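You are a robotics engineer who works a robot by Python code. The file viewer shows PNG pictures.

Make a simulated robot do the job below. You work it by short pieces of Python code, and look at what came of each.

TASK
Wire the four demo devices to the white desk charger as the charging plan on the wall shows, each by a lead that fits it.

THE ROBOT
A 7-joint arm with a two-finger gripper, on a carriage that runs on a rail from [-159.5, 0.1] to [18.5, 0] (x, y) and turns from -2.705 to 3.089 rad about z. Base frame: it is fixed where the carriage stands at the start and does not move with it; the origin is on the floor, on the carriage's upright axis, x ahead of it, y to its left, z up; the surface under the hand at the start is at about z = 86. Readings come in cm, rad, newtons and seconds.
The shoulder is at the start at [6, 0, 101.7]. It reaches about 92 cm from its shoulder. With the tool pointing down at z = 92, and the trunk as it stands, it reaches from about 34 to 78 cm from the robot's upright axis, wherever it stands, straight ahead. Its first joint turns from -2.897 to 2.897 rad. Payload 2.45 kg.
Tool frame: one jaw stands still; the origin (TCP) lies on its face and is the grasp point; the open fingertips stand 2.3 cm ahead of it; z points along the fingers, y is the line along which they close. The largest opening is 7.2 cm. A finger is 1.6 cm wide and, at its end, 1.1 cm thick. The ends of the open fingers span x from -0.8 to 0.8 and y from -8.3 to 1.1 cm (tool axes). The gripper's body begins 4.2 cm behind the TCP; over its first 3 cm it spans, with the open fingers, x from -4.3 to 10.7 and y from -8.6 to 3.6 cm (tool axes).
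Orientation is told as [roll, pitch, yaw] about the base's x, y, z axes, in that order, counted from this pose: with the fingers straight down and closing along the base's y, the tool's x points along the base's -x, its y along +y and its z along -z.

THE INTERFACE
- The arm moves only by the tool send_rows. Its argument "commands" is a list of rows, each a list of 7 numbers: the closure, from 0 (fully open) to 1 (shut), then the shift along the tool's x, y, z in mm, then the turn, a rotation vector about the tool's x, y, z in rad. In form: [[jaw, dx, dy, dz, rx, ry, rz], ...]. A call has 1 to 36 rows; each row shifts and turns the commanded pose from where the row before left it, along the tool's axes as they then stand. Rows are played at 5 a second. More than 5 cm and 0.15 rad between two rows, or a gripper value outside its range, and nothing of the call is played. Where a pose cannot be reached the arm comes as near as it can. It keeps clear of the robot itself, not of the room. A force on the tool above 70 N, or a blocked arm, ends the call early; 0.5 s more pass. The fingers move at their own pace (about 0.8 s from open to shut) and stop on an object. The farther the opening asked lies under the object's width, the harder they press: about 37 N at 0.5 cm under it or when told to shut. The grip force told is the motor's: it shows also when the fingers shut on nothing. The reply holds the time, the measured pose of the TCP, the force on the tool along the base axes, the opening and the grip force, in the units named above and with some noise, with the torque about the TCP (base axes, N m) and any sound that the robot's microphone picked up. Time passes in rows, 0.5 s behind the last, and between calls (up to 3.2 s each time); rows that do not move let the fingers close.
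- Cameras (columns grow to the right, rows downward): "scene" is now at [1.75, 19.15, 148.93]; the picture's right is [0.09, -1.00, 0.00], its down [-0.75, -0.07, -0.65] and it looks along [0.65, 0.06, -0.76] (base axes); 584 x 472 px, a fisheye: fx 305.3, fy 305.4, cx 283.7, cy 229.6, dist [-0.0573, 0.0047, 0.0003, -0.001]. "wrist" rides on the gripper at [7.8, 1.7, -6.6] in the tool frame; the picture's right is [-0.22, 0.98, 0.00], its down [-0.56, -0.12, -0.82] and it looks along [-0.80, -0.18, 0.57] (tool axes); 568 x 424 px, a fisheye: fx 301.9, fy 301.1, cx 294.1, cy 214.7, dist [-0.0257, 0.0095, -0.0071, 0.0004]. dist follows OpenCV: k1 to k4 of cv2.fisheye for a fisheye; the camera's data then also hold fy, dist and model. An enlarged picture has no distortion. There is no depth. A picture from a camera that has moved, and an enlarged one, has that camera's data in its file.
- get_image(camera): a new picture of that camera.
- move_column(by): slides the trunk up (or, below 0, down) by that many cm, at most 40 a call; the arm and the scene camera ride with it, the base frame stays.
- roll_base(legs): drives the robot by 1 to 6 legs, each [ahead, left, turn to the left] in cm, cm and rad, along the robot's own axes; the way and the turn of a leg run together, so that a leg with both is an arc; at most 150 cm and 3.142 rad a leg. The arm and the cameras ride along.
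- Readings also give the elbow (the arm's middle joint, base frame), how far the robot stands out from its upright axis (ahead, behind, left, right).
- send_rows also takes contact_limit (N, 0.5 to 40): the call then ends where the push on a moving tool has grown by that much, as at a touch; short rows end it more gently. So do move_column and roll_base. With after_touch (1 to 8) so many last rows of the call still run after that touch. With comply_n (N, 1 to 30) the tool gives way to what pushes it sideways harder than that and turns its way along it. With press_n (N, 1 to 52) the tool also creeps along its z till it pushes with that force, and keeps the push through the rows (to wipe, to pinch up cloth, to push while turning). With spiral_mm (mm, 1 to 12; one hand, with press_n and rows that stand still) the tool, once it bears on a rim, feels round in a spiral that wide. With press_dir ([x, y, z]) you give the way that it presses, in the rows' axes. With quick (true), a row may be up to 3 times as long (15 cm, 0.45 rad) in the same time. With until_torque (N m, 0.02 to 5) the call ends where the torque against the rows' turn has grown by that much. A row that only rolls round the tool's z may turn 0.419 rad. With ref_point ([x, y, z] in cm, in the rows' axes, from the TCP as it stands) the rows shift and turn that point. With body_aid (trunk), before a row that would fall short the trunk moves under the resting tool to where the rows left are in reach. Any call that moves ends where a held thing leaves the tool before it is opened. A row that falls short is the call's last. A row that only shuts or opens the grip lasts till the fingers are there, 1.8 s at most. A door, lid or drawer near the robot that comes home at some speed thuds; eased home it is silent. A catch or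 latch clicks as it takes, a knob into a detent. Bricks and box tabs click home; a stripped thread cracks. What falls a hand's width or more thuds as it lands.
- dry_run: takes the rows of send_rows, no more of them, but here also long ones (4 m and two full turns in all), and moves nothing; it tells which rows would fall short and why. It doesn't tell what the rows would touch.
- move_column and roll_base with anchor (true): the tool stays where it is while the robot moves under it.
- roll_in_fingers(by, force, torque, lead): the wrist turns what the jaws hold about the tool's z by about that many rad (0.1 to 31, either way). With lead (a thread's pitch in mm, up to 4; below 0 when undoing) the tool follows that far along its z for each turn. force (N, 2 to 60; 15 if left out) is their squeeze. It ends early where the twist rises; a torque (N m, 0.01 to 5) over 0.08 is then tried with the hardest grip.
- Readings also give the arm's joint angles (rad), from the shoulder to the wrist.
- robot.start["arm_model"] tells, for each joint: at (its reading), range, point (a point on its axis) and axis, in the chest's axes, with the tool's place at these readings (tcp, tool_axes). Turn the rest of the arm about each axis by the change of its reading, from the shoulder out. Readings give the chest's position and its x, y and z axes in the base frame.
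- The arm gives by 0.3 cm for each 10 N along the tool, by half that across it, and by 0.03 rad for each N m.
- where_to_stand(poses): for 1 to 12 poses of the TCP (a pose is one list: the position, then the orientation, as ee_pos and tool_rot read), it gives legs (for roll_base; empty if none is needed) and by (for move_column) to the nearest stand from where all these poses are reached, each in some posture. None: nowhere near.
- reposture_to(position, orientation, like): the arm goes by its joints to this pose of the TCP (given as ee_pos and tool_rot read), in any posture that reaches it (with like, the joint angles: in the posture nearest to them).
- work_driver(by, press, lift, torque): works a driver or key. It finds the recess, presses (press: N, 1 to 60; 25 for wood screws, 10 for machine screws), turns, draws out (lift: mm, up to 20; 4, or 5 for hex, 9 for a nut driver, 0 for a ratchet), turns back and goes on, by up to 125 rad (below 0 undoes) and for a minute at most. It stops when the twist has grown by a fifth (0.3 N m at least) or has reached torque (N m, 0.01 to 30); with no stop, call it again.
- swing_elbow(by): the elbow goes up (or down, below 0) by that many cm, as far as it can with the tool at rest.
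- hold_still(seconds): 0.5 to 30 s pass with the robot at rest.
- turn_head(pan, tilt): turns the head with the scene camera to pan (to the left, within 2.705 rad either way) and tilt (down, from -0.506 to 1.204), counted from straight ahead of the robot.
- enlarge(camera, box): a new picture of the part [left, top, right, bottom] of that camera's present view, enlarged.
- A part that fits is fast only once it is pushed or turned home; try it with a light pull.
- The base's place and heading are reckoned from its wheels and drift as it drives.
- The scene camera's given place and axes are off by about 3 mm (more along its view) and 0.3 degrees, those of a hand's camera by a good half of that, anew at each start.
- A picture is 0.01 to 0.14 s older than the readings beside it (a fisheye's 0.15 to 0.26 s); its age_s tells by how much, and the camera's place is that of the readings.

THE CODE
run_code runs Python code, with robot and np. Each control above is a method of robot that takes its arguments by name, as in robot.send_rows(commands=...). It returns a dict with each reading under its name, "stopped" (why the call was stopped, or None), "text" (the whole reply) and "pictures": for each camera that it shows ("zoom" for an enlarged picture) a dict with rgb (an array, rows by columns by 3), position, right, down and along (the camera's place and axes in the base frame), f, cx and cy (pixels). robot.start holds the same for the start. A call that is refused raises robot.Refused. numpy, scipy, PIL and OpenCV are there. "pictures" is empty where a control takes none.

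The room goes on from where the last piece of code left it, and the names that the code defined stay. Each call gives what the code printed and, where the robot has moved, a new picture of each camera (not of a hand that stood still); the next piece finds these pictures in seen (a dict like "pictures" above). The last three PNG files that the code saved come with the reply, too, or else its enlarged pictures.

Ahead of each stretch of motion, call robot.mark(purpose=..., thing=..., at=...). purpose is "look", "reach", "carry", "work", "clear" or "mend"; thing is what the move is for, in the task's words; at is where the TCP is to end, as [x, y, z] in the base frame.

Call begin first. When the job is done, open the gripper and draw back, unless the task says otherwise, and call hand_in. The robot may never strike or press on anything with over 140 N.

Request:
begin()

```text
The code runs in /workdir/runs/start0.
clock: 0.0
ee_pos: [47.65, 18.26, 119.18]
tool_rot: [0.0, 0.001, -0.001]
ft_force: [0.4, 1.0, 0.9]
torque: [0.03, 0.02, 0.05]
gripper_width: 7.2
grip_force: 0.1
joint angles: [-0.201, 0.237, 0.271, 1.55, -0.552, 1.628, -0.01]
elbow: [19.0, 3.36, 140.2]
trunk travel left (down, up): [-50.0, 9.0]
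robot x, y, heading: [-0.05, -0.21, 0.003]
stands out: [52.2, 180.5, 24.3, 21.8]
chest position: [0.03, -0.05, 101.64]
chest axes: [[1.0, 0.0, 0.0], [0.0, 1.0, 0.0], [0.0, 0.0, 1.0]]
head pan, tilt: [0.089, 0.857]
at 0 s; pictures: scene, wrist
```

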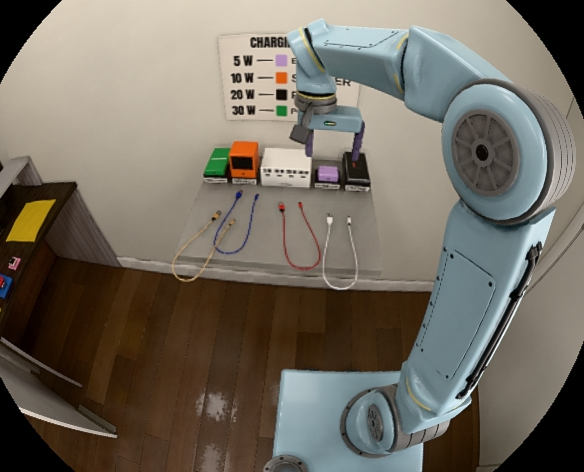

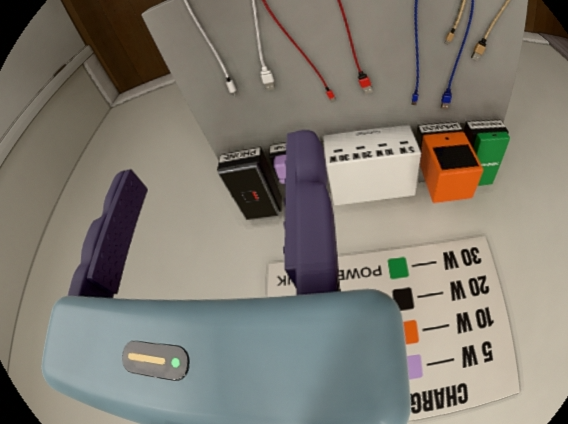

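```python
import numpy as np
from PIL import Image
print(robot.start.keys())
for k,v in robot.start['pictures'].items():
    print(k,{a:b for a,b in v.items() if a!='rgb'})
print(robot.start['arm_model'])
r=robot.enlarge(camera='scene',box=[195,130,385,200])
print(r['text'])
z=r['pictures']['zoom']; print({a:b for a,b in z.items() if a!='rgb'}, z['rgb'].shape)
r=robot.enlarge(camera='scene',box=[165,175,385,300])
r=robot.enlarge(camera='scene',box=[210,20,370,130])
```

```text
dict_keys(['stopped', 'text', 'clock', 'ee_pos', 'tool_rot', 'ft_force', 'torque', 'gripper_width', 'grip_force', 'joint angles', 'elbow', 'trunk travel left (down, up)', 'robot x, y, heading', 'stands out', 'chest position', 'chest axes', 'head pan, tilt', 'pictures', 'arm_model'])
scene {'position': array([  1.75,  19.15, 148.93]), 'right': array([ 0.0883, -0.9961,  0.    ]), 'down': array([-0.7532, -0.0667, -0.6544]), 'along': array([ 0.6518,  0.0578, -0.7562]), 'f': 305.3, 'cx': 283.7, 'cy': 229.6, 'fy': 305.4, 'dist': array([-0.0573,  0.0047,  0.0003, -0.001 ]), 'model': 'fisheye', 'age_s': 0.204}
wrist {'position': array([ 39.74,  20.01, 125.6 ]), 'right': array([ 2.169e-01,  9.762e-01, -1.000e-04]), 'down': array([ 0.5597, -0.1243,  0.8193]), 'along': array([ 0.7998, -0.1778, -0.5734]), 'f': 301.9, 'cx': 294.1, 'cy': 214.7, 'fy': 301.1, 'dist': array([-0.0257,  0.0095, -0.0071,  0.0004]), 'model': 'fisheye', 'age_s': 0.194}
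{'at': [-0.20071, 0.23771, 0.27, 1.54985, -0.55152, 1.62874, -0.01065], 'range': [[-2.86234, 2.86234], [-1.46608, 2.05949], [-2.56563, 2.56563], [0.03491, 2.56563], [-2.86234, 2.86234], [-2.86234, 2.86234], [-3.00197, 3.00197]], 'point': [[6.0, 0.0, -16.84], [6.0, 0.0, 0.0], [8.81, 0.57, 11.83], [18.67, 3.62, 38.58], [28.5, 8.42, 40.17], [47.66, 18.32, 35.62], [47.66, 18.32, 28.62]], 'axis': [[0.0, 0.0, -1.0], [-0.1994, 0.9799, 0.0], [0.2307, 0.047, 0.9719], [-0.4462, 0.8927, 0.0628], [0.8693, 0.449, -0.2065], [0.0093, 0.866, -0.5], [0.0002, 0.0002, -1.0]], 'slides': [False, False, False, False, False, False, False], 'tcp': [47.67, 18.32, 17.46], 'tool_axes': [[-1.0, -0.0001, -0.0002], [-0.0001, 1.0, 0.0002], [0.0002, 0.0002, -1.0]]}
2.82 times; it has an f, cx and cy of its own
{'position': array([  1.75,  19.15, 148.93]), 'right': array([ 0.0883, -0.9961,  0.    ]), 'down': array([-0.7532, -0.0667, -0.6544]), 'along': array([ 0.6518,  0.0578, -0.7562]), 'f': 861.9, 'cx': 270.8, 'cy': 487.7, 'age_s': 0.204} (584, 584, 3)
at 0 s; pictures: 002_zoom.png, 003_zoom.png, 004_zoom.png
```

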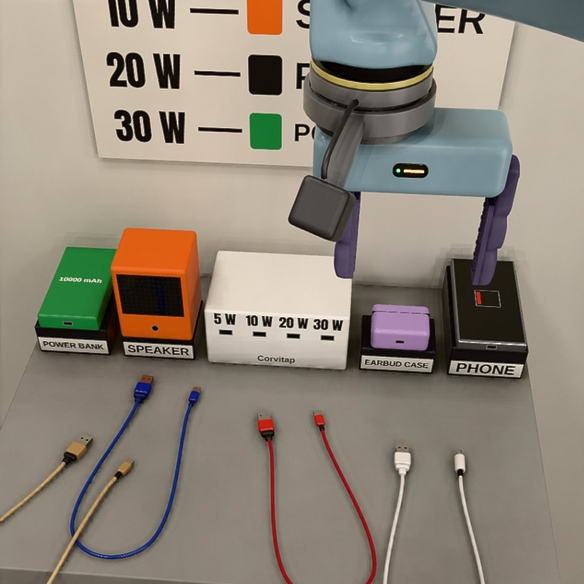

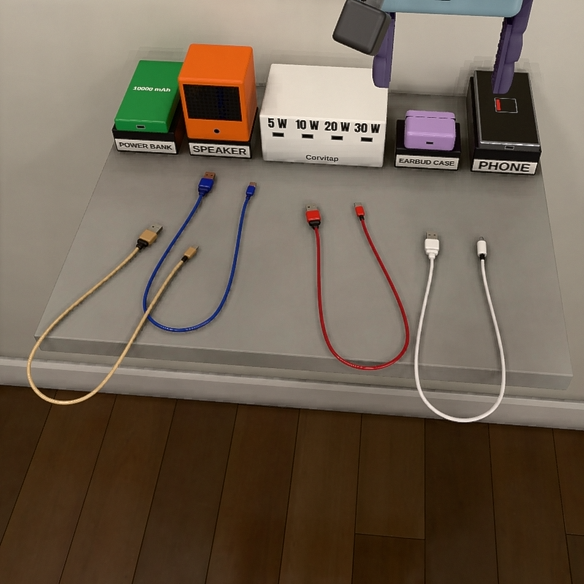

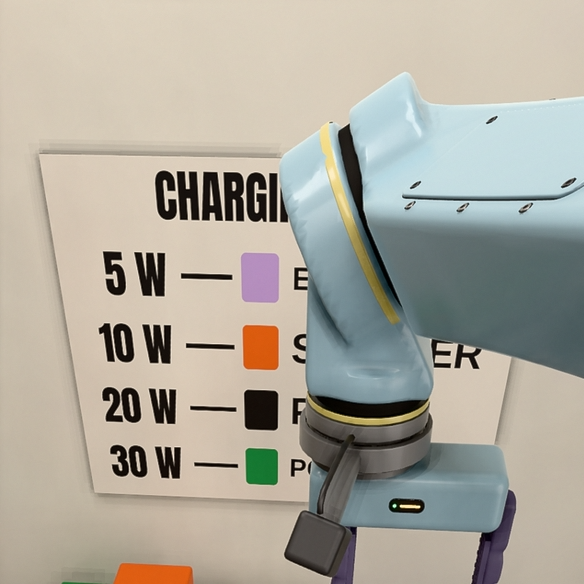

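```python
import cv2, os
def zoom(cam,box,name=None):
    r=robot.enlarge(camera=cam,box=[int(b) for b in box])
    z=r['pictures']['zoom']
    if name: Image.fromarray(z['rgb']).save(name)
    return z
Z={}
Z['a']=zoom('scene',[200,140,265,195])
Z['b']=zoom('scene',[255,140,320,195])
Z['c']=zoom('scene',[310,145,375,200])
for k in 'abc': print({a:b for a,b in Z[k].items() if a!='rgb'})
```

```text
{'position': array([  1.75,  19.15, 148.93]), 'right': array([ 0.0883, -0.9961,  0.    ]), 'down': array([-0.7532, -0.0667, -0.6544]), 'along': array([ 0.6518,  0.0578, -0.7562]), 'f': 2178.6, 'cx': 678.0, 'cy': 757.5, 'age_s': 0.204}
{'position': array([  1.75,  19.15, 148.93]), 'right': array([ 0.0883, -0.9961,  0.    ]), 'down': array([-0.7532, -0.0667, -0.6544]), 'along': array([ 0.6518,  0.0578, -0.7562]), 'f': 2178.6, 'cx': 263.3, 'cy': 748.7, 'age_s': 0.204}
{'position': array([  1.75,  19.15, 148.93]), 'right': array([ 0.0883, -0.9961,  0.    ]), 'down': array([-0.7532, -0.0667, -0.6544]), 'along': array([ 0.6518,  0.0578, -0.7562]), 'f': 2178.6, 'cx': -151.8, 'cy': 721.7, 'age_s': 0.204}
at 0 s; pictures: 005_zoom.png, 006_zoom.png, 007_zoom.png
```

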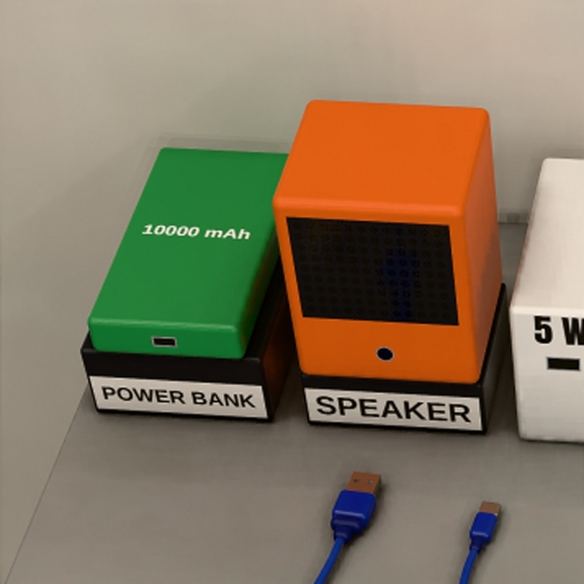

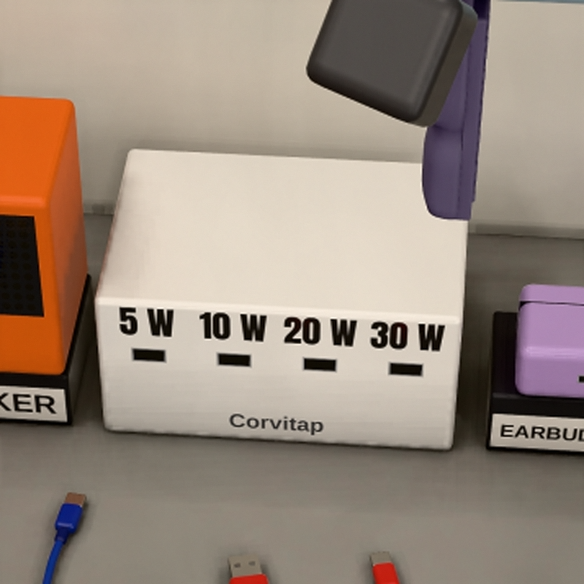

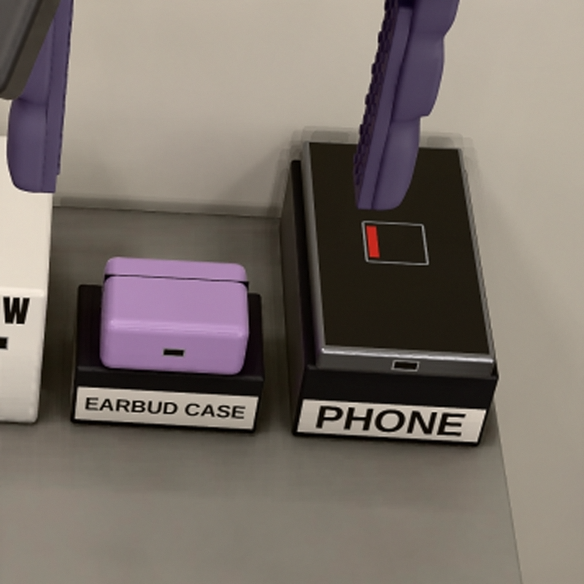

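```python
Z['d']=zoom('scene',[205,180,265,235])
Z['e']=zoom('scene',[265,185,315,230])
Z['f']=zoom('scene',[315,195,365,240])
```

```text
at 0 s; pictures: 008_zoom.png, 009_zoom.png, 010_zoom.png
```

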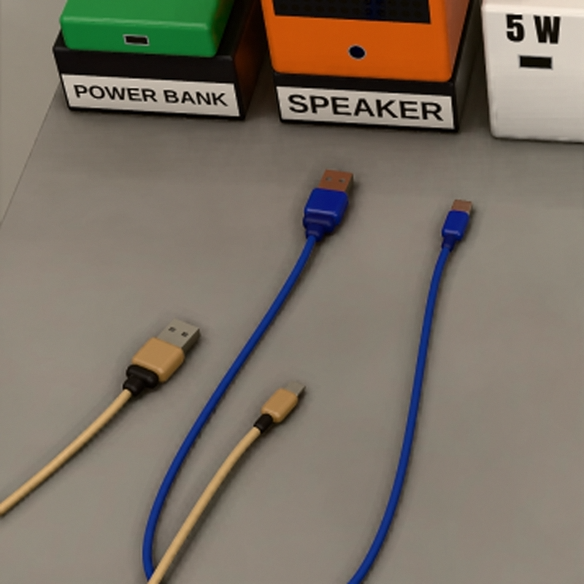

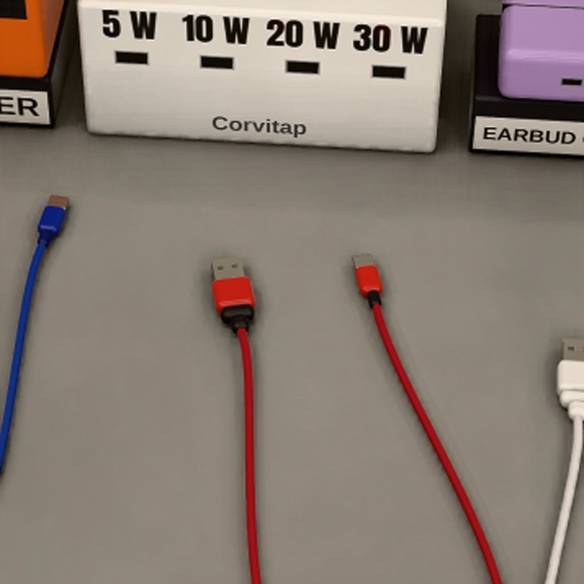

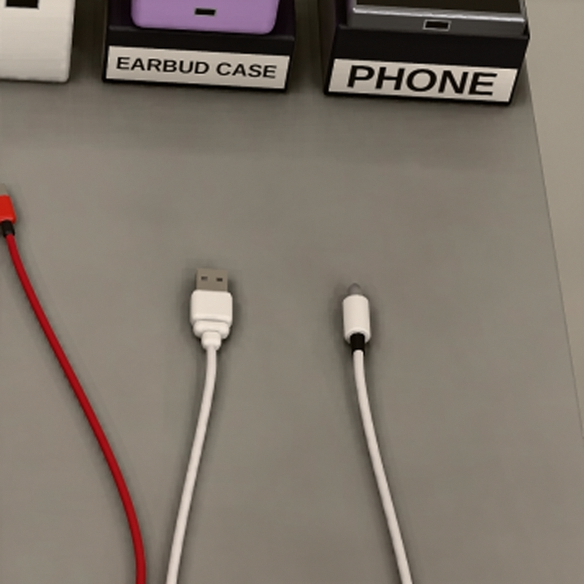

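```python
Z['g']=zoom('wrist',[210,45,290,115])
Z['h']=zoom('wrist',[310,50,390,120])
Z['i']=zoom('wrist',[400,15,500,115])
```

```text
at 0 s; pictures: 011_zoom.png, 012_zoom.png, 013_zoom.png
```

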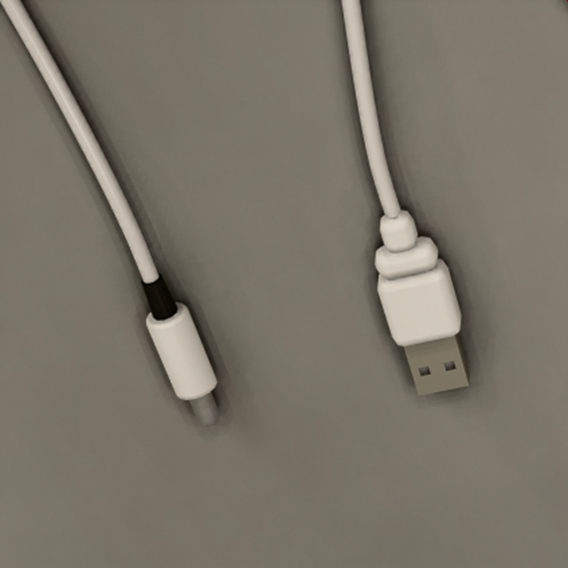

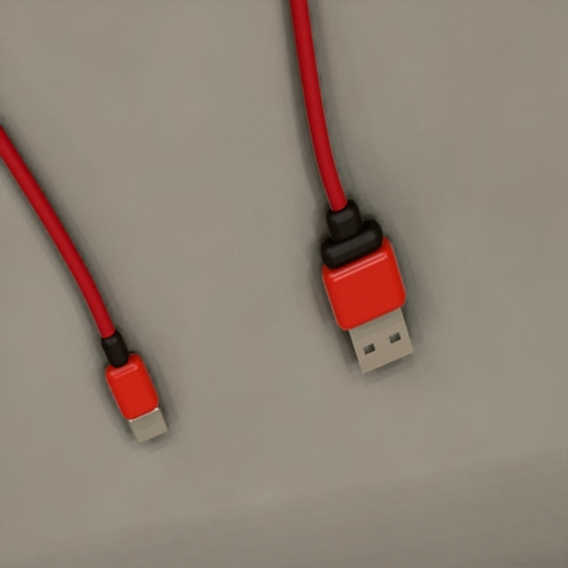

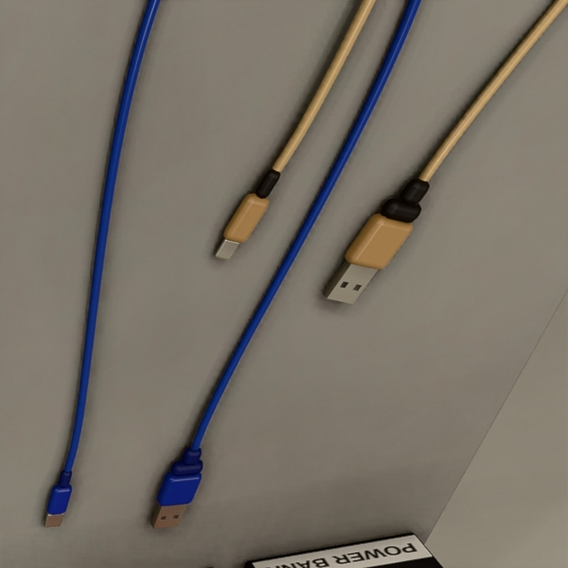

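```python
from scipy.spatial.transform import Rotation as Rot
def ray(p,u,v):
    if p.get('model')=='fisheye':
        K=np.array([[p['f'],0,p['cx']],[0,p['fy'],p['cy']],[0,0,1.]])
        xy=cv2.fisheye.undistortPoints(np.array([[[u,v]]],float),K,np.array(p['dist'],float))[0,0]
    else:
        xy=np.array([(u-p['cx'])/p['f'],(v-p['cy'])/p['f']])
    d=xy[0]*np.array(p['right'])+xy[1]*np.array(p['down'])+np.array(p['along'])
    return np.array(p['position'],float),d/np.linalg.norm(d)
def proj(p,X):
    X=np.atleast_2d(np.array(X,float))-p['position']
    c=np.stack([X@p['right'],X@p['down'],X@p['along']],1)
    if p.get('model')=='fisheye':
        K=np.array([[p['f'],0,p['cx']],[0,p['fy'],p['cy']],[0,0,1.]])
        return cv2.fisheye.distortPoints((c[:,:2]/c[:,2:])[None],K,np.array(p['dist'],float))[0]
    return np.stack([p['f']*c[:,0]/c[:,2]+p['cx'],p['f']*c[:,1]/c[:,2]+p['cy']],1)
def onz(p,u,v,z):
    o,d=ray(p,u,v); return o+d*(z-o[2])/d[2]
def onx(p,u,v,x):
    o,d=ray(p,u,v); return o+d*(x-o[0])/d[0]
def tri(*obs):
    A=np.zeros((3,3));b=np.zeros(3);R=[]
    for p,u,v in obs:
        o,d=ray(p,u,v);M=np.eye(3)-np.outer(d,d);A+=M;b+=M@o;R.append((o,M))
    X=np.linalg.solve(A,b)
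    return X,[round(float(np.linalg.norm(M@(X-o))),3) for o,M in R]
np.set_printoptions(precision=3,suppress=True)
print('white A tip',tri((Z['f'],212,269),(Z['g'],444,390)))
print('white A holes',tri((Z['f'],203,279),(Z['g'],450,366)),tri((Z['f'],220,280),(Z['g'],425,371)))
print('red A holes',tri((Z['e'],220,268),(Z['h'],394,338)),tri((Z['e'],234,266),(Z['h'],369,349)))
print('red small tip',tri((Z['e'],362,254),(Z['h'],153,437)))
print('tan holes',tri((Z['d'],172,329),(Z['i'],357,287)),tri((Z['d'],187,335),(Z['i'],344,285)))
print('blue holes',tri((Z['d'],331,177),(Z['i'],175,516)),tri((Z['d'],344,179),(Z['i'],163,517)))
Z['j']=zoom('wrist',[320,110,420,210])
Z['k']=zoom('wrist',[410,110,510,210])
Z['l']=zoom('wrist',[210,130,310,230])
```

```text
white A tip (array([61.538, 11.605, 87.476]), [0.18, 0.18])
white A holes (array([61.023, 11.923, 87.438]), [0.146, 0.146]) (array([61.07 , 11.291, 87.371]), [0.183, 0.183])
red A holes (array([63.756, 25.775, 88.079]), [0.083, 0.083]) (array([63.884, 25.226, 88.11 ]), [0.082, 0.082])
red small tip (array([65.151, 20.238, 87.956]), [0.135, 0.135])
tan holes (array([59.313, 43.006, 87.794]), [0.004, 0.004]) (array([59.064, 42.391, 87.835]), [0.058, 0.058])
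blue holes (array([67.775, 38.2  , 88.525]), [0.015, 0.015]) (array([67.694, 37.645, 88.537]), [0.01, 0.01])
at 0 s; pictures: 014_zoom.png, 015_zoom.png, 016_zoom.png
```

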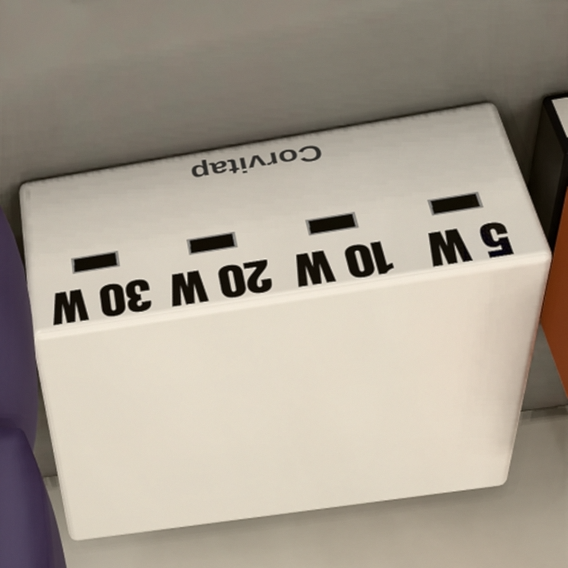

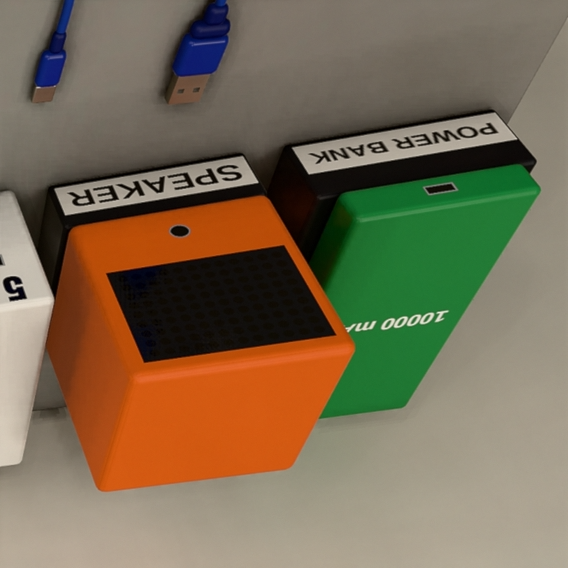

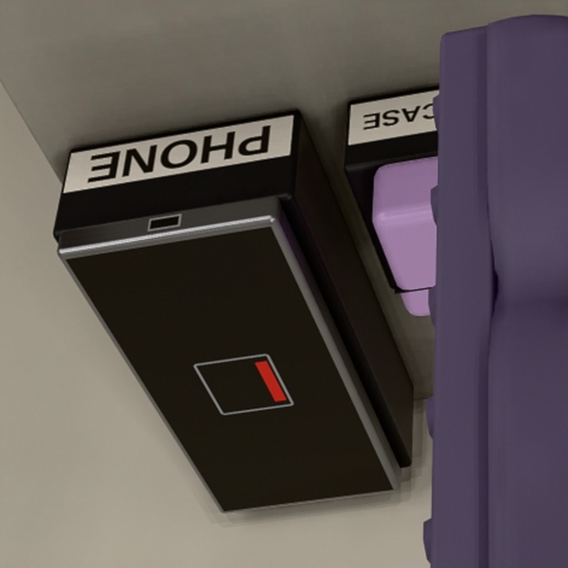

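```python
S0=robot.start['pictures']['scene'];W0=robot.start['pictures']['wrist']
for nm,p,u,v in [('chg BL',Z['b'],104,431),('chg BR',Z['b'],452,450),('chg BL w',Z['j'],495,102),('chg BR w',Z['j'],21,183),
   ('pb BL',Z['a'],97,415),('pb BR',Z['a'],273,423),('sp BL',Z['a'],308,425),('sp BR',Z['a'],487,435),
   ('pb BL w',Z['k'],498,110),('pb BR w',Z['k'],288,146),('sp BL w',Z['k'],243,152),('sp BR w',Z['k'],48,186),
   ('eb BL',Z['c'],71,423),('eb BR',Z['c'],255,433),('ph BL',Z['c'],294,435),('ph BR',Z['c'],480,446),('ph BL w',Z['l'],298,110),('ph BR w',Z['l'],70,149),
   ('shelf FL',S0,174,259),('shelf FR',S0,382,271),('back',Z['c'],170,211),('base front',S0,330,371)]:
    print(nm,onz(p,u,v,86), onz(p,u,v,87))
X=73.5
for nm,p,u,v in [('5',Z['b'],149,355),('10',Z['b'],234,360),('20',Z['b'],319.5,365),('30',Z['b'],405.5,369.5),('chg top',Z['b'],280,305),('pb',Z['a'],164,342),('sp',Z['a'],385,354),('sp top',Z['a'],380,210),('eb',Z['c'],174,353),('ph',Z['c'],405,366)]:
    print(nm,onx(p,u,v,X))
for nm,p,u,v in [('5',Z['j'],455,204),('10',Z['j'],331,223),('20',Z['j'],212,243),('30',Z['j'],96,262),('pb',Z['k'],440,189),('sp',Z['k'],180,231),('sp top',Z['k'],240,360),('ph',Z['l'],164,222)]:
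    print(nm,'w',onx(p,u,v,X))
```

```text
chg BL [73.671 32.518 86.   ] [72.529 32.305 87.   ]
chg BR [73.767 17.325 86.   ] [72.623 17.354 87.   ]
chg BL w [73.183 32.798 86.   ] [72.338 32.475 87.   ]
chg BR w [73.136 17.711 86.   ] [72.293 17.769 87.   ]
pb BL [73.671 51.315 86.   ] [72.528 50.804 87.   ]
pb BR [73.827 43.451 86.   ] [72.681 43.065 87.   ]
sp BL [73.83  41.889 86.   ] [72.685 41.527 87.   ]
sp BR [73.864 33.944 86.   ] [72.718 33.709 87.   ]
pb BL w [73.388 51.844 86.   ] [72.538 51.04  87.   ]
pb BR w [73.374 43.939 86.   ] [72.525 43.335 87.   ]
sp BL w [73.279 42.155 86.   ] [72.432 41.596 87.   ]
sp BR w [73.294 34.26  86.   ] [72.447 33.9   87.   ]
eb BL [73.898 15.852 86.   ] [72.751 15.905 87.   ]
eb BR [73.95   7.931 86.   ] [72.803  8.109 87.   ]
ph BL [73.969  6.26  86.   ] [72.821  6.465 87.   ]
ph BR [73.963 -1.656 86.   ] [72.816 -1.325 87.   ]
ph BL w [73.337  6.585 86.   ] [72.489  6.924 87.   ]
ph BR w [73.321 -1.263 86.   ] [72.473 -0.725 87.   ]
shelf FL [43.163 52.014 86.   ] [42.505 51.491 87.   ]
shelf FR [44.304 -2.24  86.   ] [43.628 -1.9   87.   ]
back [89.59  11.456 86.   ] [88.194 11.578 87.   ]
base front [17.966 10.885 86.   ] [17.708 11.016 87.   ]
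5 [73.5   30.336 90.493]
10 [73.5   26.745 90.484]
20 [73.5   23.149 90.476]
30 [73.5   19.55  90.496]
chg top [73.5   24.826 93.469]
pb [73.5   47.45  90.446]
sp [73.5   37.94  90.475]
sp top [73.5   37.396 97.715]
eb [73.5   11.918 90.491]
ph [73.5    2.422 90.497]
5 w [73.5   30.773 89.929]
10 w [73.5   27.107 89.88 ]
20 w [73.5   23.474 89.909]
30 w [73.5   19.838 89.916]
pb w [73.5   48.111 89.93 ]
sp w [73.5   38.509 89.917]
sp top w [73.5   38.353 97.262]
ph w [73.5    2.418 89.912]
at 0 s; pictures: none, as the robot has not moved
```

```python
def rect(p,origin,ex,ey,w,h,ppc=200):
    # rectified view of a plane: origin at centre; ex -> right, ey -> down
    W=int(w*ppc);H=int(h*ppc)
    a,b=np.meshgrid((np.arange(W)-W/2+.5)/ppc,(np.arange(H)-H/2+.5)/ppc)
    P=np.array(origin)+a.reshape(-1,1)*np.array(ex)+b.reshape(-1,1)*np.array(ey)
    uv=proj(p,P).astype(np.float32)
    return cv2.remap(p['rgb'],uv[:,0].reshape(H,W),uv[:,1].reshape(H,W),cv2.INTER_CUBIC)
def zoomat(cam,p,X,half=30):
    u,v=proj(p,X)[0]
    H,W=p['rgb'].shape[:2]
    u=min(max(u,half),W-half);v=min(max(v,half),H-half)
    return zoom(cam,[round(u-half),round(v-half),round(u+half),round(v+half)])
def ticks(im,ppc,step=0.1):
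    im=im.copy();H,W=im.shape[:2]
    for i in range(-100,101):
        x=int(round(W/2+i*step*ppc));y=int(round(H/2+i*step*ppc));L=12 if i%5==0 else 5
        if 0<=x<W: cv2.line(im,(x,0),(x,L),(255,255,0),1);cv2.line(im,(x,H-1),(x,H-1-L),(255,255,0),1)
        if 0<=y<H: cv2.line(im,(0,y),(L,y),(255,255,0),1);cv2.line(im,(W-1,y),(W-1-L,y),(255,255,0),1)
    return im
ims=[]
for p,u,v in [(Z['a'],164,342),(Z['c'],174,353),(Z['c'],405,366),(Z['a'],385,354),(Z['b'],234,360)]:
    ims.append(ticks(rect(p,onx(p,u,v,73.5),[0,-1,0],[0,0,-1],2,1.6,150),150))
ims2=[]
for p,u,v in [(Z['k'],440,189),(Z['k'],440,189),(Z['l'],164,222),(Z['k'],180,231),(Z['j'],331,223)]:
    ims2.append(ticks(rect(p,onx(p,u,v,73.3),[0,-1,0],[0,0,-1],2,1.6,150),150))
Image.fromarray(np.vstack([np.hstack(ims),np.hstack(ims2)])).save('ports.png')
ims=[]
for p,u,v in [(Z['i'],245,220),(Z['i'],60,500),(Z['h'],135,390),(Z['g'],185,360),(Z['h'],368,295)]:
    c=onz(p,u,v,86.5);print(c)
    ims.append(ticks(rect(p,c,[0,-1,0],[-1,0,0],3,5.5,100),100))
Image.fromarray(np.hstack(ims)).save('plugs.png')
```

```text
[56.532 38.651 86.5  ]
[67.134 33.426 86.5  ]
[64.796 20.099 86.5  ]
[60.041  6.01  86.5  ]
[63.604 25.524 86.5  ]
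at 0 s; pictures: ports.png, plugs.png
```

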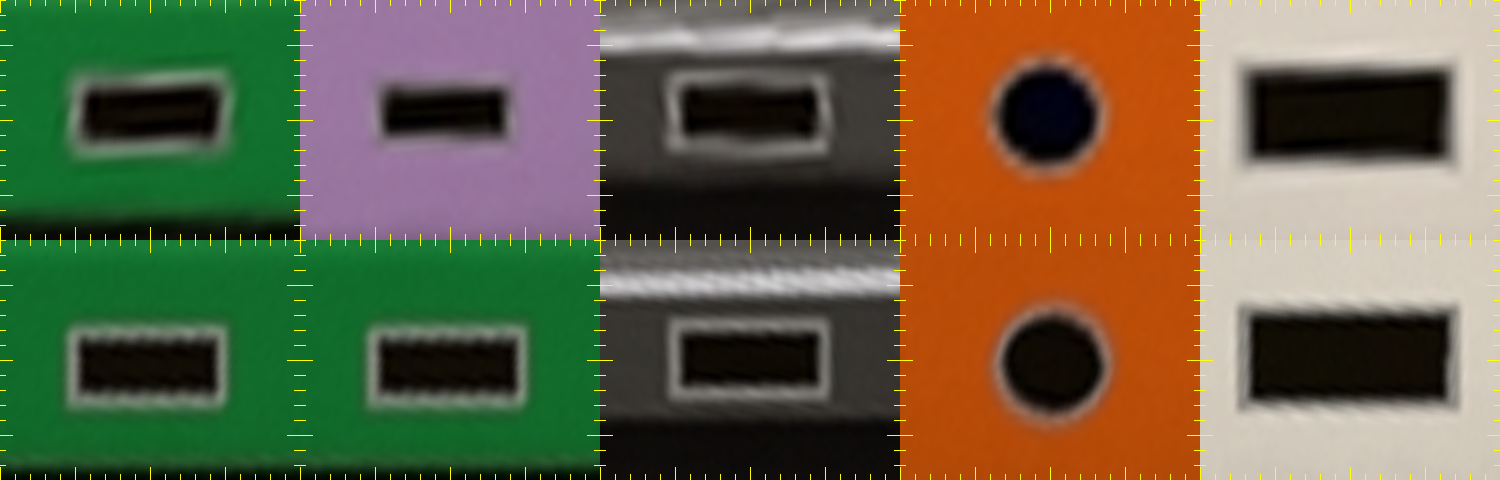

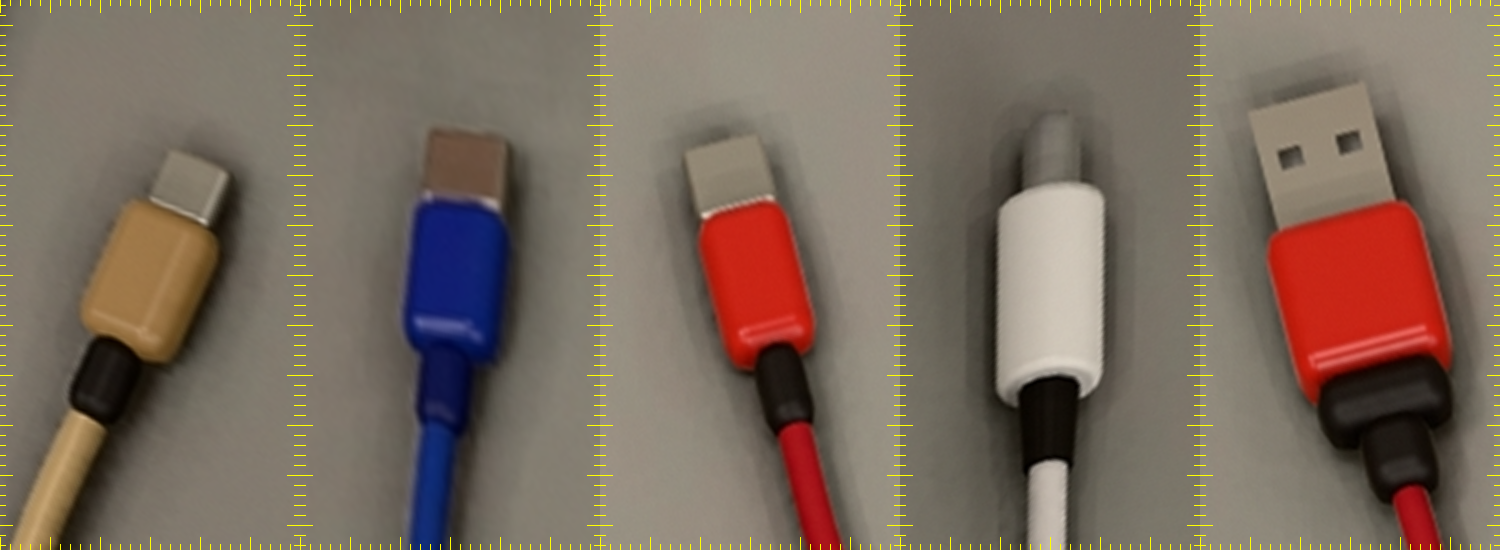

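```python
R0=np.diag([-1.,1,-1])
def Rm(rpy): return Rot.from_euler('xyz',rpy).as_matrix()@R0
def rpy_of(R): return Rot.from_matrix(R@R0).as_euler('xyz')
poses=[[72.3,48.2,92.3,0,-0.2,0],[72.3,2.9,92.3,0,0,0],[60,6.5,88.3,0,0,0],[58,44.5,88.3,0,0,-0.6],[66,48,100,0,-0.2,0]]
r=robot.where_to_stand(poses=poses);print(r['text'])
zh=zoom('scene',[285,85,375,170],'hand_s.png')
zw=zoom('wrist',[200,110,420,424],'hand_w.png')
print({a:b for a,b in zh.items() if a in('f','cx','cy')},{a:b for a,b in zw.items() if a in('f','cx','cy')})
```

```text
legs: [[18.2, -0.01, 0.0]]
by: 0.0
{'f': 1696.7, 'cx': -2.5, 'cy': 920.2} {'f': 432.2, 'cx': 250.0, 'cy': 168.1}
at 0 s; pictures: scene, wrist, hand_s.png, hand_w.png
```

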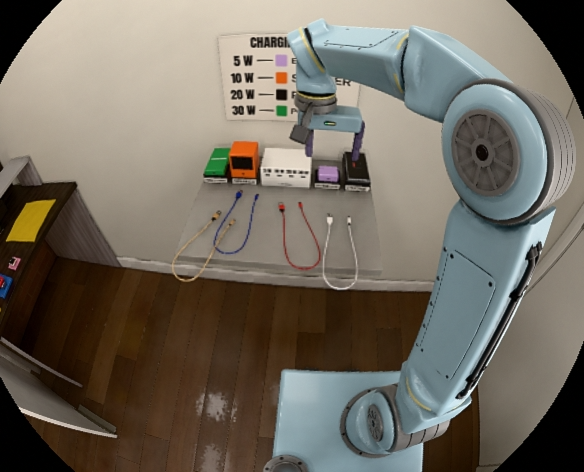

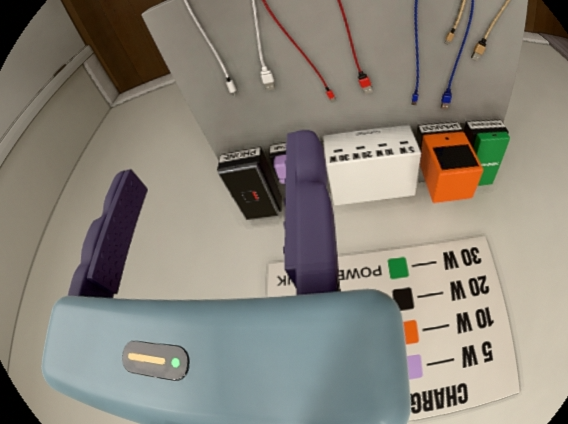

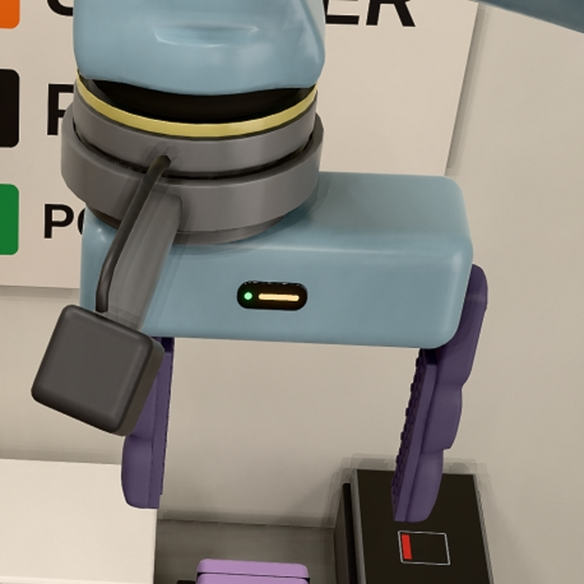

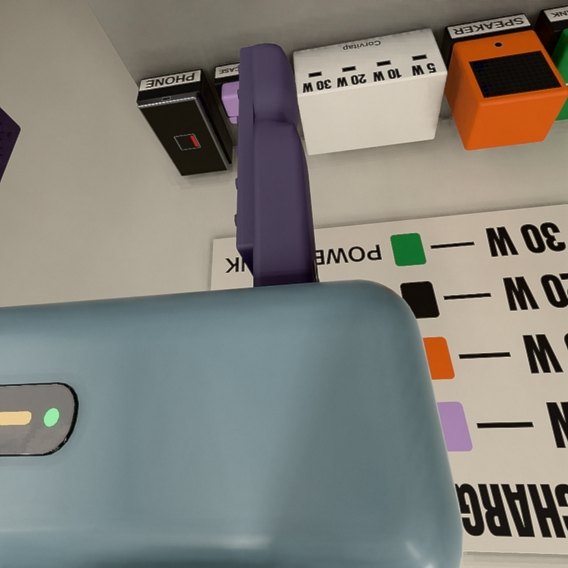

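```python
tcp0=np.array(robot.start['ee_pos']);Rt0=Rm(robot.start['tool_rot'])
def totool(X,p=tcp0,R=Rt0): return R.T@(np.array(X)-p)
print('box bottom rear (z=-4.2)',totool(onz(zh,280,343,tcp0[2]+4.2)), totool(onz(zw,200,291,tcp0[2]+4.2)))
for hx in (1.5,2.0):
    print(hx,'bottom rear',totool(onx(zh,280,343,tcp0[0]-hx)),totool(onx(zw,200,291,tcp0[0]-hx)),'top rear',totool(onx(zh,390,228,tcp0[0]-hx)),'top front',totool(onx(zh,390,175,tcp0[0]+hx)))
print('flange bottom rear',totool(onx(zh,200,232,tcp0[0]-4.3)),'flange sides',totool(onx(zh,62,160,tcp0[0])),totool(onx(zh,323,160,tcp0[0])))
print('finger tip',totool(onx(zh,163,508,tcp0[0]-0.8)),totool(onx(zh,128,506,tcp0[0]-0.8)),totool(onx(zh,396,521,tcp0[0]-0.8)))
print('finger tip w',totool(onx(zw,240,48,tcp0[0]-0.8)),totool(onx(zw,278,44,tcp0[0]-0.8)),totool(onx(zw,238,240,tcp0[0]-0.8)))
AM=robot.start['arm_model']
def fk(q):
    R=np.eye(3);t=np.zeros(3);pts=[];axs=[]
    for i in range(7):
        a=np.array(AM['axis'][i]);a=a/np.linalg.norm(a);p=np.array(AM['point'][i])
        pts.append(R@p+t);axs.append(R@a)
        Ri=Rot.from_rotvec(a*(q[i]-AM['at'][i])).as_matrix()
        t=R@(p-Ri@p)+t;R=R@Ri
    return R@np.array(AM['tcp'])+t,R@np.array(AM['tool_axes']).T,np.array(pts),np.array(axs)
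from scipy.optimize import least_squares
lo,hi=np.array(AM['range']).T
def ik(p,R,chest,q0=AM['at']):
    def f(q):
        pp,RR,_,_=fk(q)
        return np.r_[(pp+chest-p),30*Rot.from_matrix(RR@R.T).as_rotvec(),0.05*(q-q0)]
    s=least_squares(f,np.clip(q0,lo+1e-3,hi-1e-3),bounds=(lo,hi));return s.x,np.linalg.norm(s.fun[:6])
for bx in (14,16,18):
    for ps in poses+[[48,8,88.3,0,0,0]]:
        q,e=ik(np.array(ps[:3]),Rm(ps[3:]),np.array([bx,0,101.64]));print(bx,ps,q,round(e,2))
```

```text
box bottom rear (z=-4.2) [ 1.717 -3.199 -4.198] [ 1.824 -0.378 -4.198]
1.5 bottom rear [ 1.501 -3.219 -4.074] [ 1.504 -0.49  -4.082] top rear [ 1.502 -5.703 -7.572] top front [-1.498 -5.882 -7.598]
2.0 bottom rear [ 2.001 -3.173 -4.362] [ 2.004 -0.316 -4.264] top rear [ 2.002 -5.629 -7.822] top front [-1.999 -5.953 -7.365]
flange bottom rear [ 4.308 -0.577 -8.651] flange sides [ 0.012  3.194 -8.34 ] [ 0.005 -3.827 -8.629]
finger tip [ 0.797 -0.349  2.187] [0.799 0.754 2.181] [ 0.79  -7.627  2.214]
finger tip w [ 0.797 -0.095  2.491] [0.799 0.891 2.384] [ 0.803 -0.059 -2.915]
14 [72.3, 48.2, 92.3, 0, -0.2, 0] [-0.723  1.049  0.146  0.91  -0.654  1.251  0.574] 0.0
14 [72.3, 2.9, 92.3, 0, 0, 0] [ 0.1    0.659  0.224  1.747 -0.432  0.882 -0.007] 0.0
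14 [60, 6.5, 88.3, 0, 0, 0] [-0.013  0.542  0.185  2.193 -0.358  0.491  0.261] 0.0
14 [58, 44.5, 88.3, 0, 0, -0.6] [-0.854  0.83   0.016  1.508 -0.265  0.937  1.229] 0.0
14 [66, 48, 100, 0, -0.2, 0] [-0.763  0.835  0.174  1.121 -0.674  1.276  0.652] 0.0
14 [48, 8, 88.3, 0, 0, 0] [-0.193  0.4    0.1    2.554 -0.26   0.224  0.429] 0.0
16 [72.3, 48.2, 92.3, 0, -0.2, 0] [-0.737  1.001  0.147  1.015 -0.644  1.189  0.636] 0.0
16 [72.3, 2.9, 92.3, 0, 0, 0] [ 0.102  0.623  0.223  1.824 -0.416  0.834  0.012] 0.0
16 [60, 6.5, 88.3, 0, 0, 0] [-0.026  0.515  0.176  2.258 -0.345  0.445  0.284] 0.0
16 [58, 44.5, 88.3, 0, 0, -0.6] [-0.886  0.805  0.007  1.565 -0.244  0.899  1.26 ] 0.0
16 [66, 48, 100, 0, -0.2, 0] [-0.778  0.797  0.179  1.197 -0.67   1.236  0.704] 0.0
16 [48, 8, 88.3, 0, 0, 0] [ 0.662  0.825  1.263  2.566 -1.537  0.949  1.408] 1.3
18 [72.3, 48.2, 92.3, 0, -0.2, 0] [-0.754  0.959  0.147  1.106 -0.635  1.136  0.692] 0.0
18 [72.3, 2.9, 92.3, 0, 0, 0] [ 0.103  0.587  0.221  1.898 -0.4    0.787  0.03 ] 0.0
18 [60, 6.5, 88.3, 0, 0, 0] [-0.042  0.489  0.166  2.321 -0.333  0.4    0.306] 0.0
18 [58, 44.5, 88.3, 0, 0, -0.6] [-0.92   0.781 -0.002  1.619 -0.225  0.864  1.29 ] 0.0
18 [66, 48, 100, 0, -0.2, 0] [-0.795  0.763  0.185  1.267 -0.667  1.201  0.755] 0.0
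18 [48, 8, 88.3, 0, 0, 0] [ 0.67   1.606  1.808  2.566 -2.083  2.144  1.171] 2.91
at 0 s; pictures: none, as the robot has not moved
```

```python
LOG=[]
robot.mark(purpose='reach',thing="red lead's USB-A plug",at=[63.3,26.3,88.4])
r=robot.roll_base(legs=[[15,0,0]]);print(r['text']);last=r
```

```text
clock: 1.5
ee_pos: [62.55, 18.31, 119.27]
tool_rot: [0.0, 0.001, -0.003]
ft_force: [-0.6, -0.3, 0.8]
torque: [-0.01, -0.01, -0.02]
gripper_width: 7.2
grip_force: 0.1
joint angles: [-0.201, 0.237, 0.271, 1.55, -0.552, 1.628, -0.01]
elbow: [33.21, 3.47, 140.31]
trunk travel left (down, up): [-50.0, 9.0]
robot x, y, heading: [14.74, -0.04, -0.0]
stands out: [52.2, 195.4, 24.3, 21.8]
chest position: [14.85, -0.1, 101.71]
chest axes: [[1.0, -0.0019, 0.0], [0.0019, 1.0, 0.0], [0.0, 0.0, 1.0]]
head pan, tilt: [0.089, 0.857]
at 2 s; pictures: scene, wrist
```

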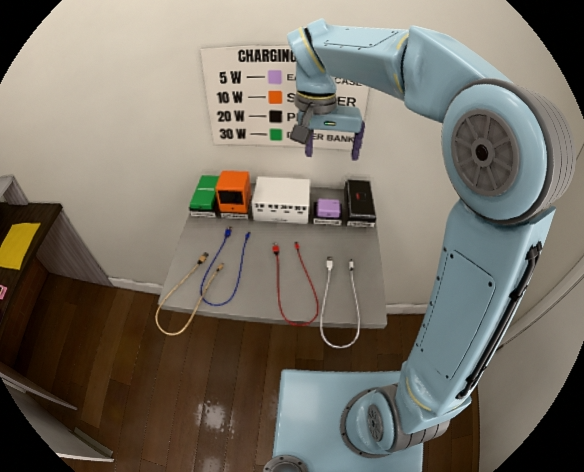

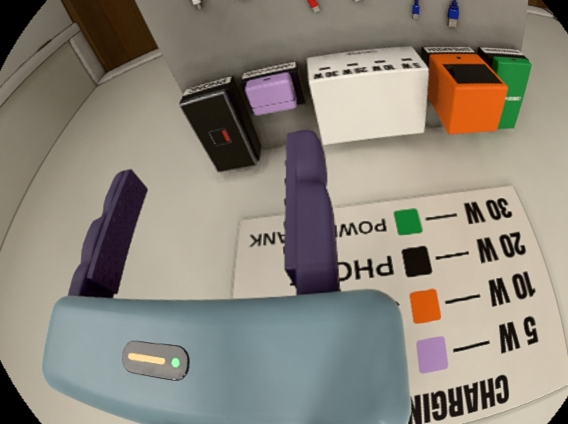

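```python
S1=seen['scene'];W1=seen['wrist']
for i in range(4):
    g=robot.get_image(camera='wrist');p=g['pictures']['wrist'];print(list(g.keys()) if i==0 else '',p['position'],p['along'],g['text'][:200])
Z['plan']=zoom('wrist',[230,180,540,424],'plan.png')
Z['w1c']=zoom('wrist',[315,20,430,110],'w1c.png')
Z['s1c']=zoom('scene',[235,185,315,265],'s1c.png')
```

```text
['stopped', 'text', 'taken', 'pictures'] [ 54.76  19.89 125.71] [ 0.8   -0.18  -0.573] taken
 [ 54.76  19.89 125.71] [ 0.8   -0.18  -0.573] taken
 [ 54.76  19.89 125.71] [ 0.8   -0.18  -0.573] taken
 [ 54.76  19.89 125.71] [ 0.8   -0.18  -0.573] taken
at 2 s; pictures: plan.png, w1c.png, s1c.png
```

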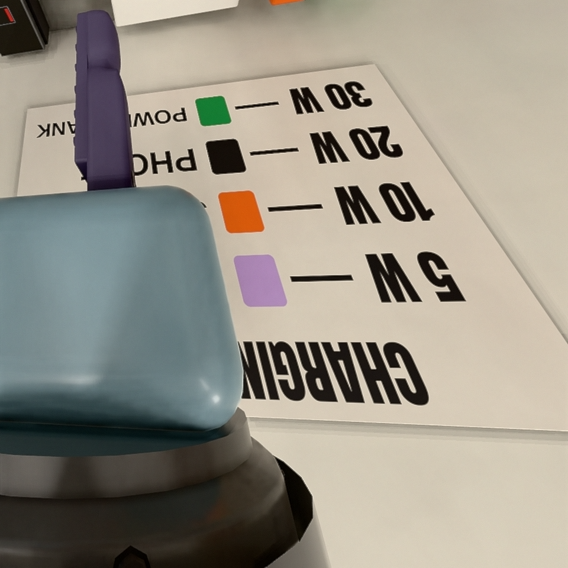

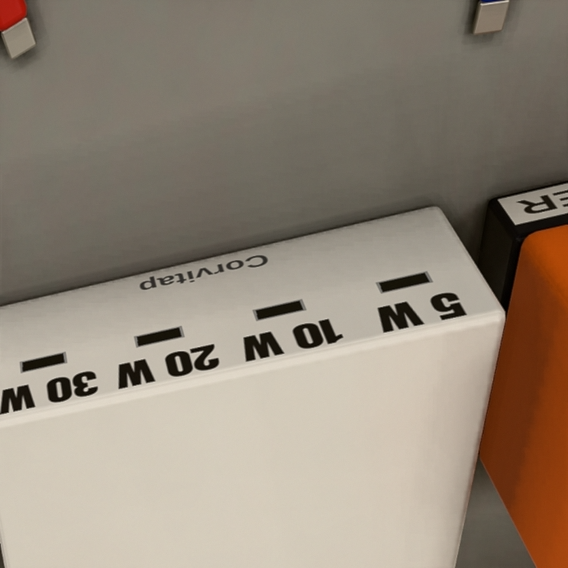

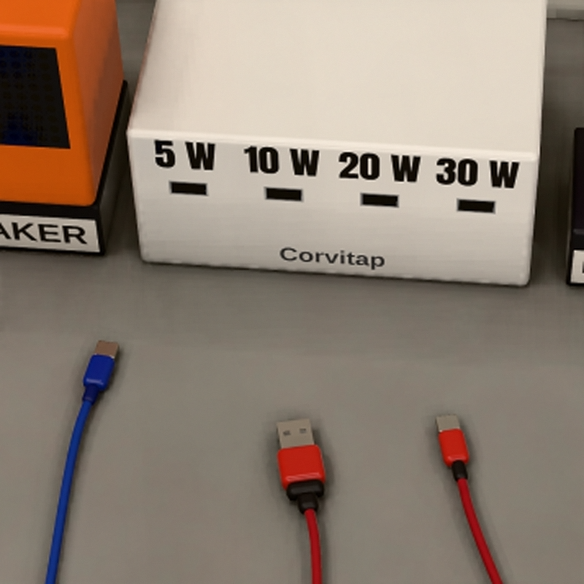

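```python
for nm,a,b,c,d in [('5',(455,204),(404,282.5),(149,355),(188,188)),('10',(331,223),(279.5,309.5),(234,360),(283.5,194)),('20',(212,243),(159.5,336),(319.5,365),(379.5,200)),('30',(96,262),(44,362),(405.5,369.5),(475.5,206))]:
    print(nm,'ww',tri((Z['j'],*a),(Z['w1c'],*b)),'ss',tri((Z['b'],*c),(Z['s1c'],*d)),'s1w1',tri((Z['w1c'],*b),(Z['s1c'],*d)))
print('red C tip ww',tri((Z['h'],153,437),(Z['w1c'],24,52)))
print('red A holes ss',tri((Z['e'],220,268),(Z['s1c'],287,432)),tri((Z['e'],234,266),(Z['s1c'],303,430)))
for z in (86.0,86.6,87.2):
    print(z,onz(Z['h'],394,338,z),onz(Z['h'],369,349,z),onz(Z['s1c'],287,432,z),onz(Z['s1c'],303,430,z))
```

```text
5 ww (array([73.394, 30.733, 90.039]), [0.007, 0.007]) ss (array([72.356, 30.183, 91.43 ]), [0.026, 0.026]) s1w1 (array([72.901, 30.381, 90.919]), [0.075, 0.075])
10 ww (array([73.395, 27.087, 89.991]), [0.002, 0.002]) ss (array([72.407, 26.65 , 91.377]), [0.021, 0.021]) s1w1 (array([72.883, 26.815, 90.925]), [0.086, 0.086])
20 ww (array([73.349, 23.444, 90.067]), [0.015, 0.015]) ss (array([72.453, 23.107, 91.33 ]), [0.016, 0.016]) s1w1 (array([72.913, 23.252, 90.876]), [0.097, 0.097])
30 ww (array([73.355, 19.811, 90.069]), [0.028, 0.028]) ss (array([72.365, 19.566, 91.421]), [0.022, 0.022]) s1w1 (array([72.993, 19.689, 90.769]), [0.096, 0.096])
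red C tip ww (array([66.474, 20.376, 85.993]), [0.015, 0.015])
red A holes ss (array([64.509, 25.782, 87.311]), [0.007, 0.007]) (array([64.575, 25.215, 87.407]), [0.001, 0.001])
86.0 [65.11  26.182 86.   ] [65.264 25.607 86.   ] [65.529 25.93  86.   ] [65.672 25.355 86.   ]
86.6 [64.726 26.088 86.6  ] [64.877 25.522 86.6  ] [65.062 25.866 86.6  ] [65.204 25.296 86.6  ]
87.2 [64.342 25.995 87.2  ] [64.491 25.437 87.2  ] [64.596 25.801 87.2  ] [64.737 25.237 87.2  ]
at 2 s; pictures: none, as the robot has not moved
```

```python
from scipy.interpolate import PchipInterpolator, CubicSpline
class St: pass
st=St(); st.p=np.array(last['ee_pos'],float); st.R=Rm(last['tool_rot']); st.jaw=0.0
def J(w): return float(np.clip(1-w/7.2,0,1))
def rows_from(poses,jaws,p=None,R=None):
    p=st.p if p is None else p; R=st.R if R is None else R; rows=[]
    for (pp,RR),j in zip(poses,jaws):
        d=R.T@(pp-p)*10; w=Rot.from_matrix(R.T@RR).as_rotvec()
        rows.append([float(j),*map(float,d),*map(float,w)]); p,R=pp,RR
    return rows
def plan(wps,jaw=None,v=16.,w=0.5,nmin=2,jaw_span=(0,1)):
    # wps: list of (pos, rpy or matrix or None); smooth path through them, eased at both ends
    P=[st.p];Rs=[st.R]
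    for p,o in wps:
        P.append(np.array(p,float)); Rs.append(Rs[-1] if o is None else (np.array(o) if np.ndim(o)==2 else Rm(o)))
    P=np.array(P);E=np.array([rpy_of(R) for R in Rs])
    seg=np.maximum(np.linalg.norm(np.diff(P,axis=0),axis=1)/v,np.linalg.norm(np.diff(E,axis=0),axis=1)/w)+1e-6
    t=np.r_[0,np.cumsum(seg)];T=t[-1]
    fp=PchipInterpolator(t,P) if len(t)>2 else (lambda s:P[0]+(P[1]-P[0])*s/T)
    fe=PchipInterpolator(t,E) if len(t)>2 else (lambda s:E[0]+(E[1]-E[0])*s/T)
    n=max(nmin,int(np.ceil(T*5*1.45)))
    while True:
        u=np.arange(1,n+1)/n; s=(3*u**2-2*u**3)*T
        poses=[(fp(x),Rm(fe(x))) for x in s]
        jw=st.jaw if jaw is None else jaw
        k=np.clip((u-jaw_span[0])/(jaw_span[1]-jaw_span[0]),0,1)
        jaws=st.jaw+(jw-st.jaw)*k
        rows=rows_from(poses,jaws);A=np.array(rows)
        if np.linalg.norm(A[:,1:4],axis=1).max()<48 and np.linalg.norm(A[:,4:],axis=1).max()<0.145: break
        n+=1
    return rows,poses
def brief(r):
    print('t',r['clock'],'pos',r['ee_pos'],'rot',r['tool_rot'],'F',r['ft_force'],'T',r['torque'],'w',r['gripper_width'],'gf',r['grip_force'],'stopped:',r['stopped'])
    known=('clock','ee_pos','tool_rot','ft_force','torque','gripper_width','grip_force','joint angles','elbow','trunk','robot x','stands out','chest','head pan')
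    for l in r['text'].split('\n'):
        if not l.startswith(known): print('   >',l)
def send(rows,poses=None,**kw):
    global last
    r=robot.send_rows(commands=rows,**kw);last=r;LOG.append((rows,kw,{k:v for k,v in r.items() if k!='pictures'}))
    st.jaw=rows[-1][0]
    if r['stopped'] or 'press_n' in kw or 'comply_n' in kw:
        st.p=np.array(r['ee_pos'],float);st.R=Rm(r['tool_rot'])
    else:
        for row in rows:
            st.p=st.p+st.R@np.array(row[1:4])/10; st.R=st.R@Rot.from_rotvec(row[4:]).as_matrix()
    brief(r);print('   cmd',st.p,rpy_of(st.R));return r
def go(wps,jaw=None,v=16.,w=0.5,nmin=2,jaw_span=(0,1),hold=0,**kw):
    rows,poses=plan(wps,jaw,v,w,nmin,jaw_span)
    rows+= [[rows[-1][0],0,0,0,0,0,0]]*hold
    assert len(rows)<=36,len(rows)
    return send(rows,poses,**kw)
def tcp_for(c,yaw,pitch,halfw,gap=0.0):
    # TCP pose so that the fingertips' middle is at c (z = height of the lowest fingertip corner)
    R=Rm([0,pitch,yaw]); tip=np.array(c,float)+np.array([0,0,0.8*abs(np.sin(pitch))])
    return tip-R@np.array([0,-(halfw+gap),2.3]),R
p,R=tcp_for([63.2,25.3,90.5],0.25,0,0.78,0.5)
print(p)
rows,_=plan([(p,R)],jaw=J(2.8))
print(robot.dry_run(commands=rows)['text'])
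r=go([(p,R)],jaw=J(2.8))
print(r['pictures'].keys())
```

```text
[62.883 26.54  92.8  ]
every row is in reach
t 4.6 pos [63.06, 26.42, 92.68] rot [-0.002, -0.001, 0.249] F [0.1, -0.1, -0.3] T [0.01, 0.03, 0.02] w 2.84 gf 0.0 stopped: None
   > joints allow a turn about the tool's z of: [5.061, -3.84]
   cmd [62.883 26.54  92.8  ] [0.   0.   0.25]
dict_keys([])
at 5 s; pictures: scene, wrist
```

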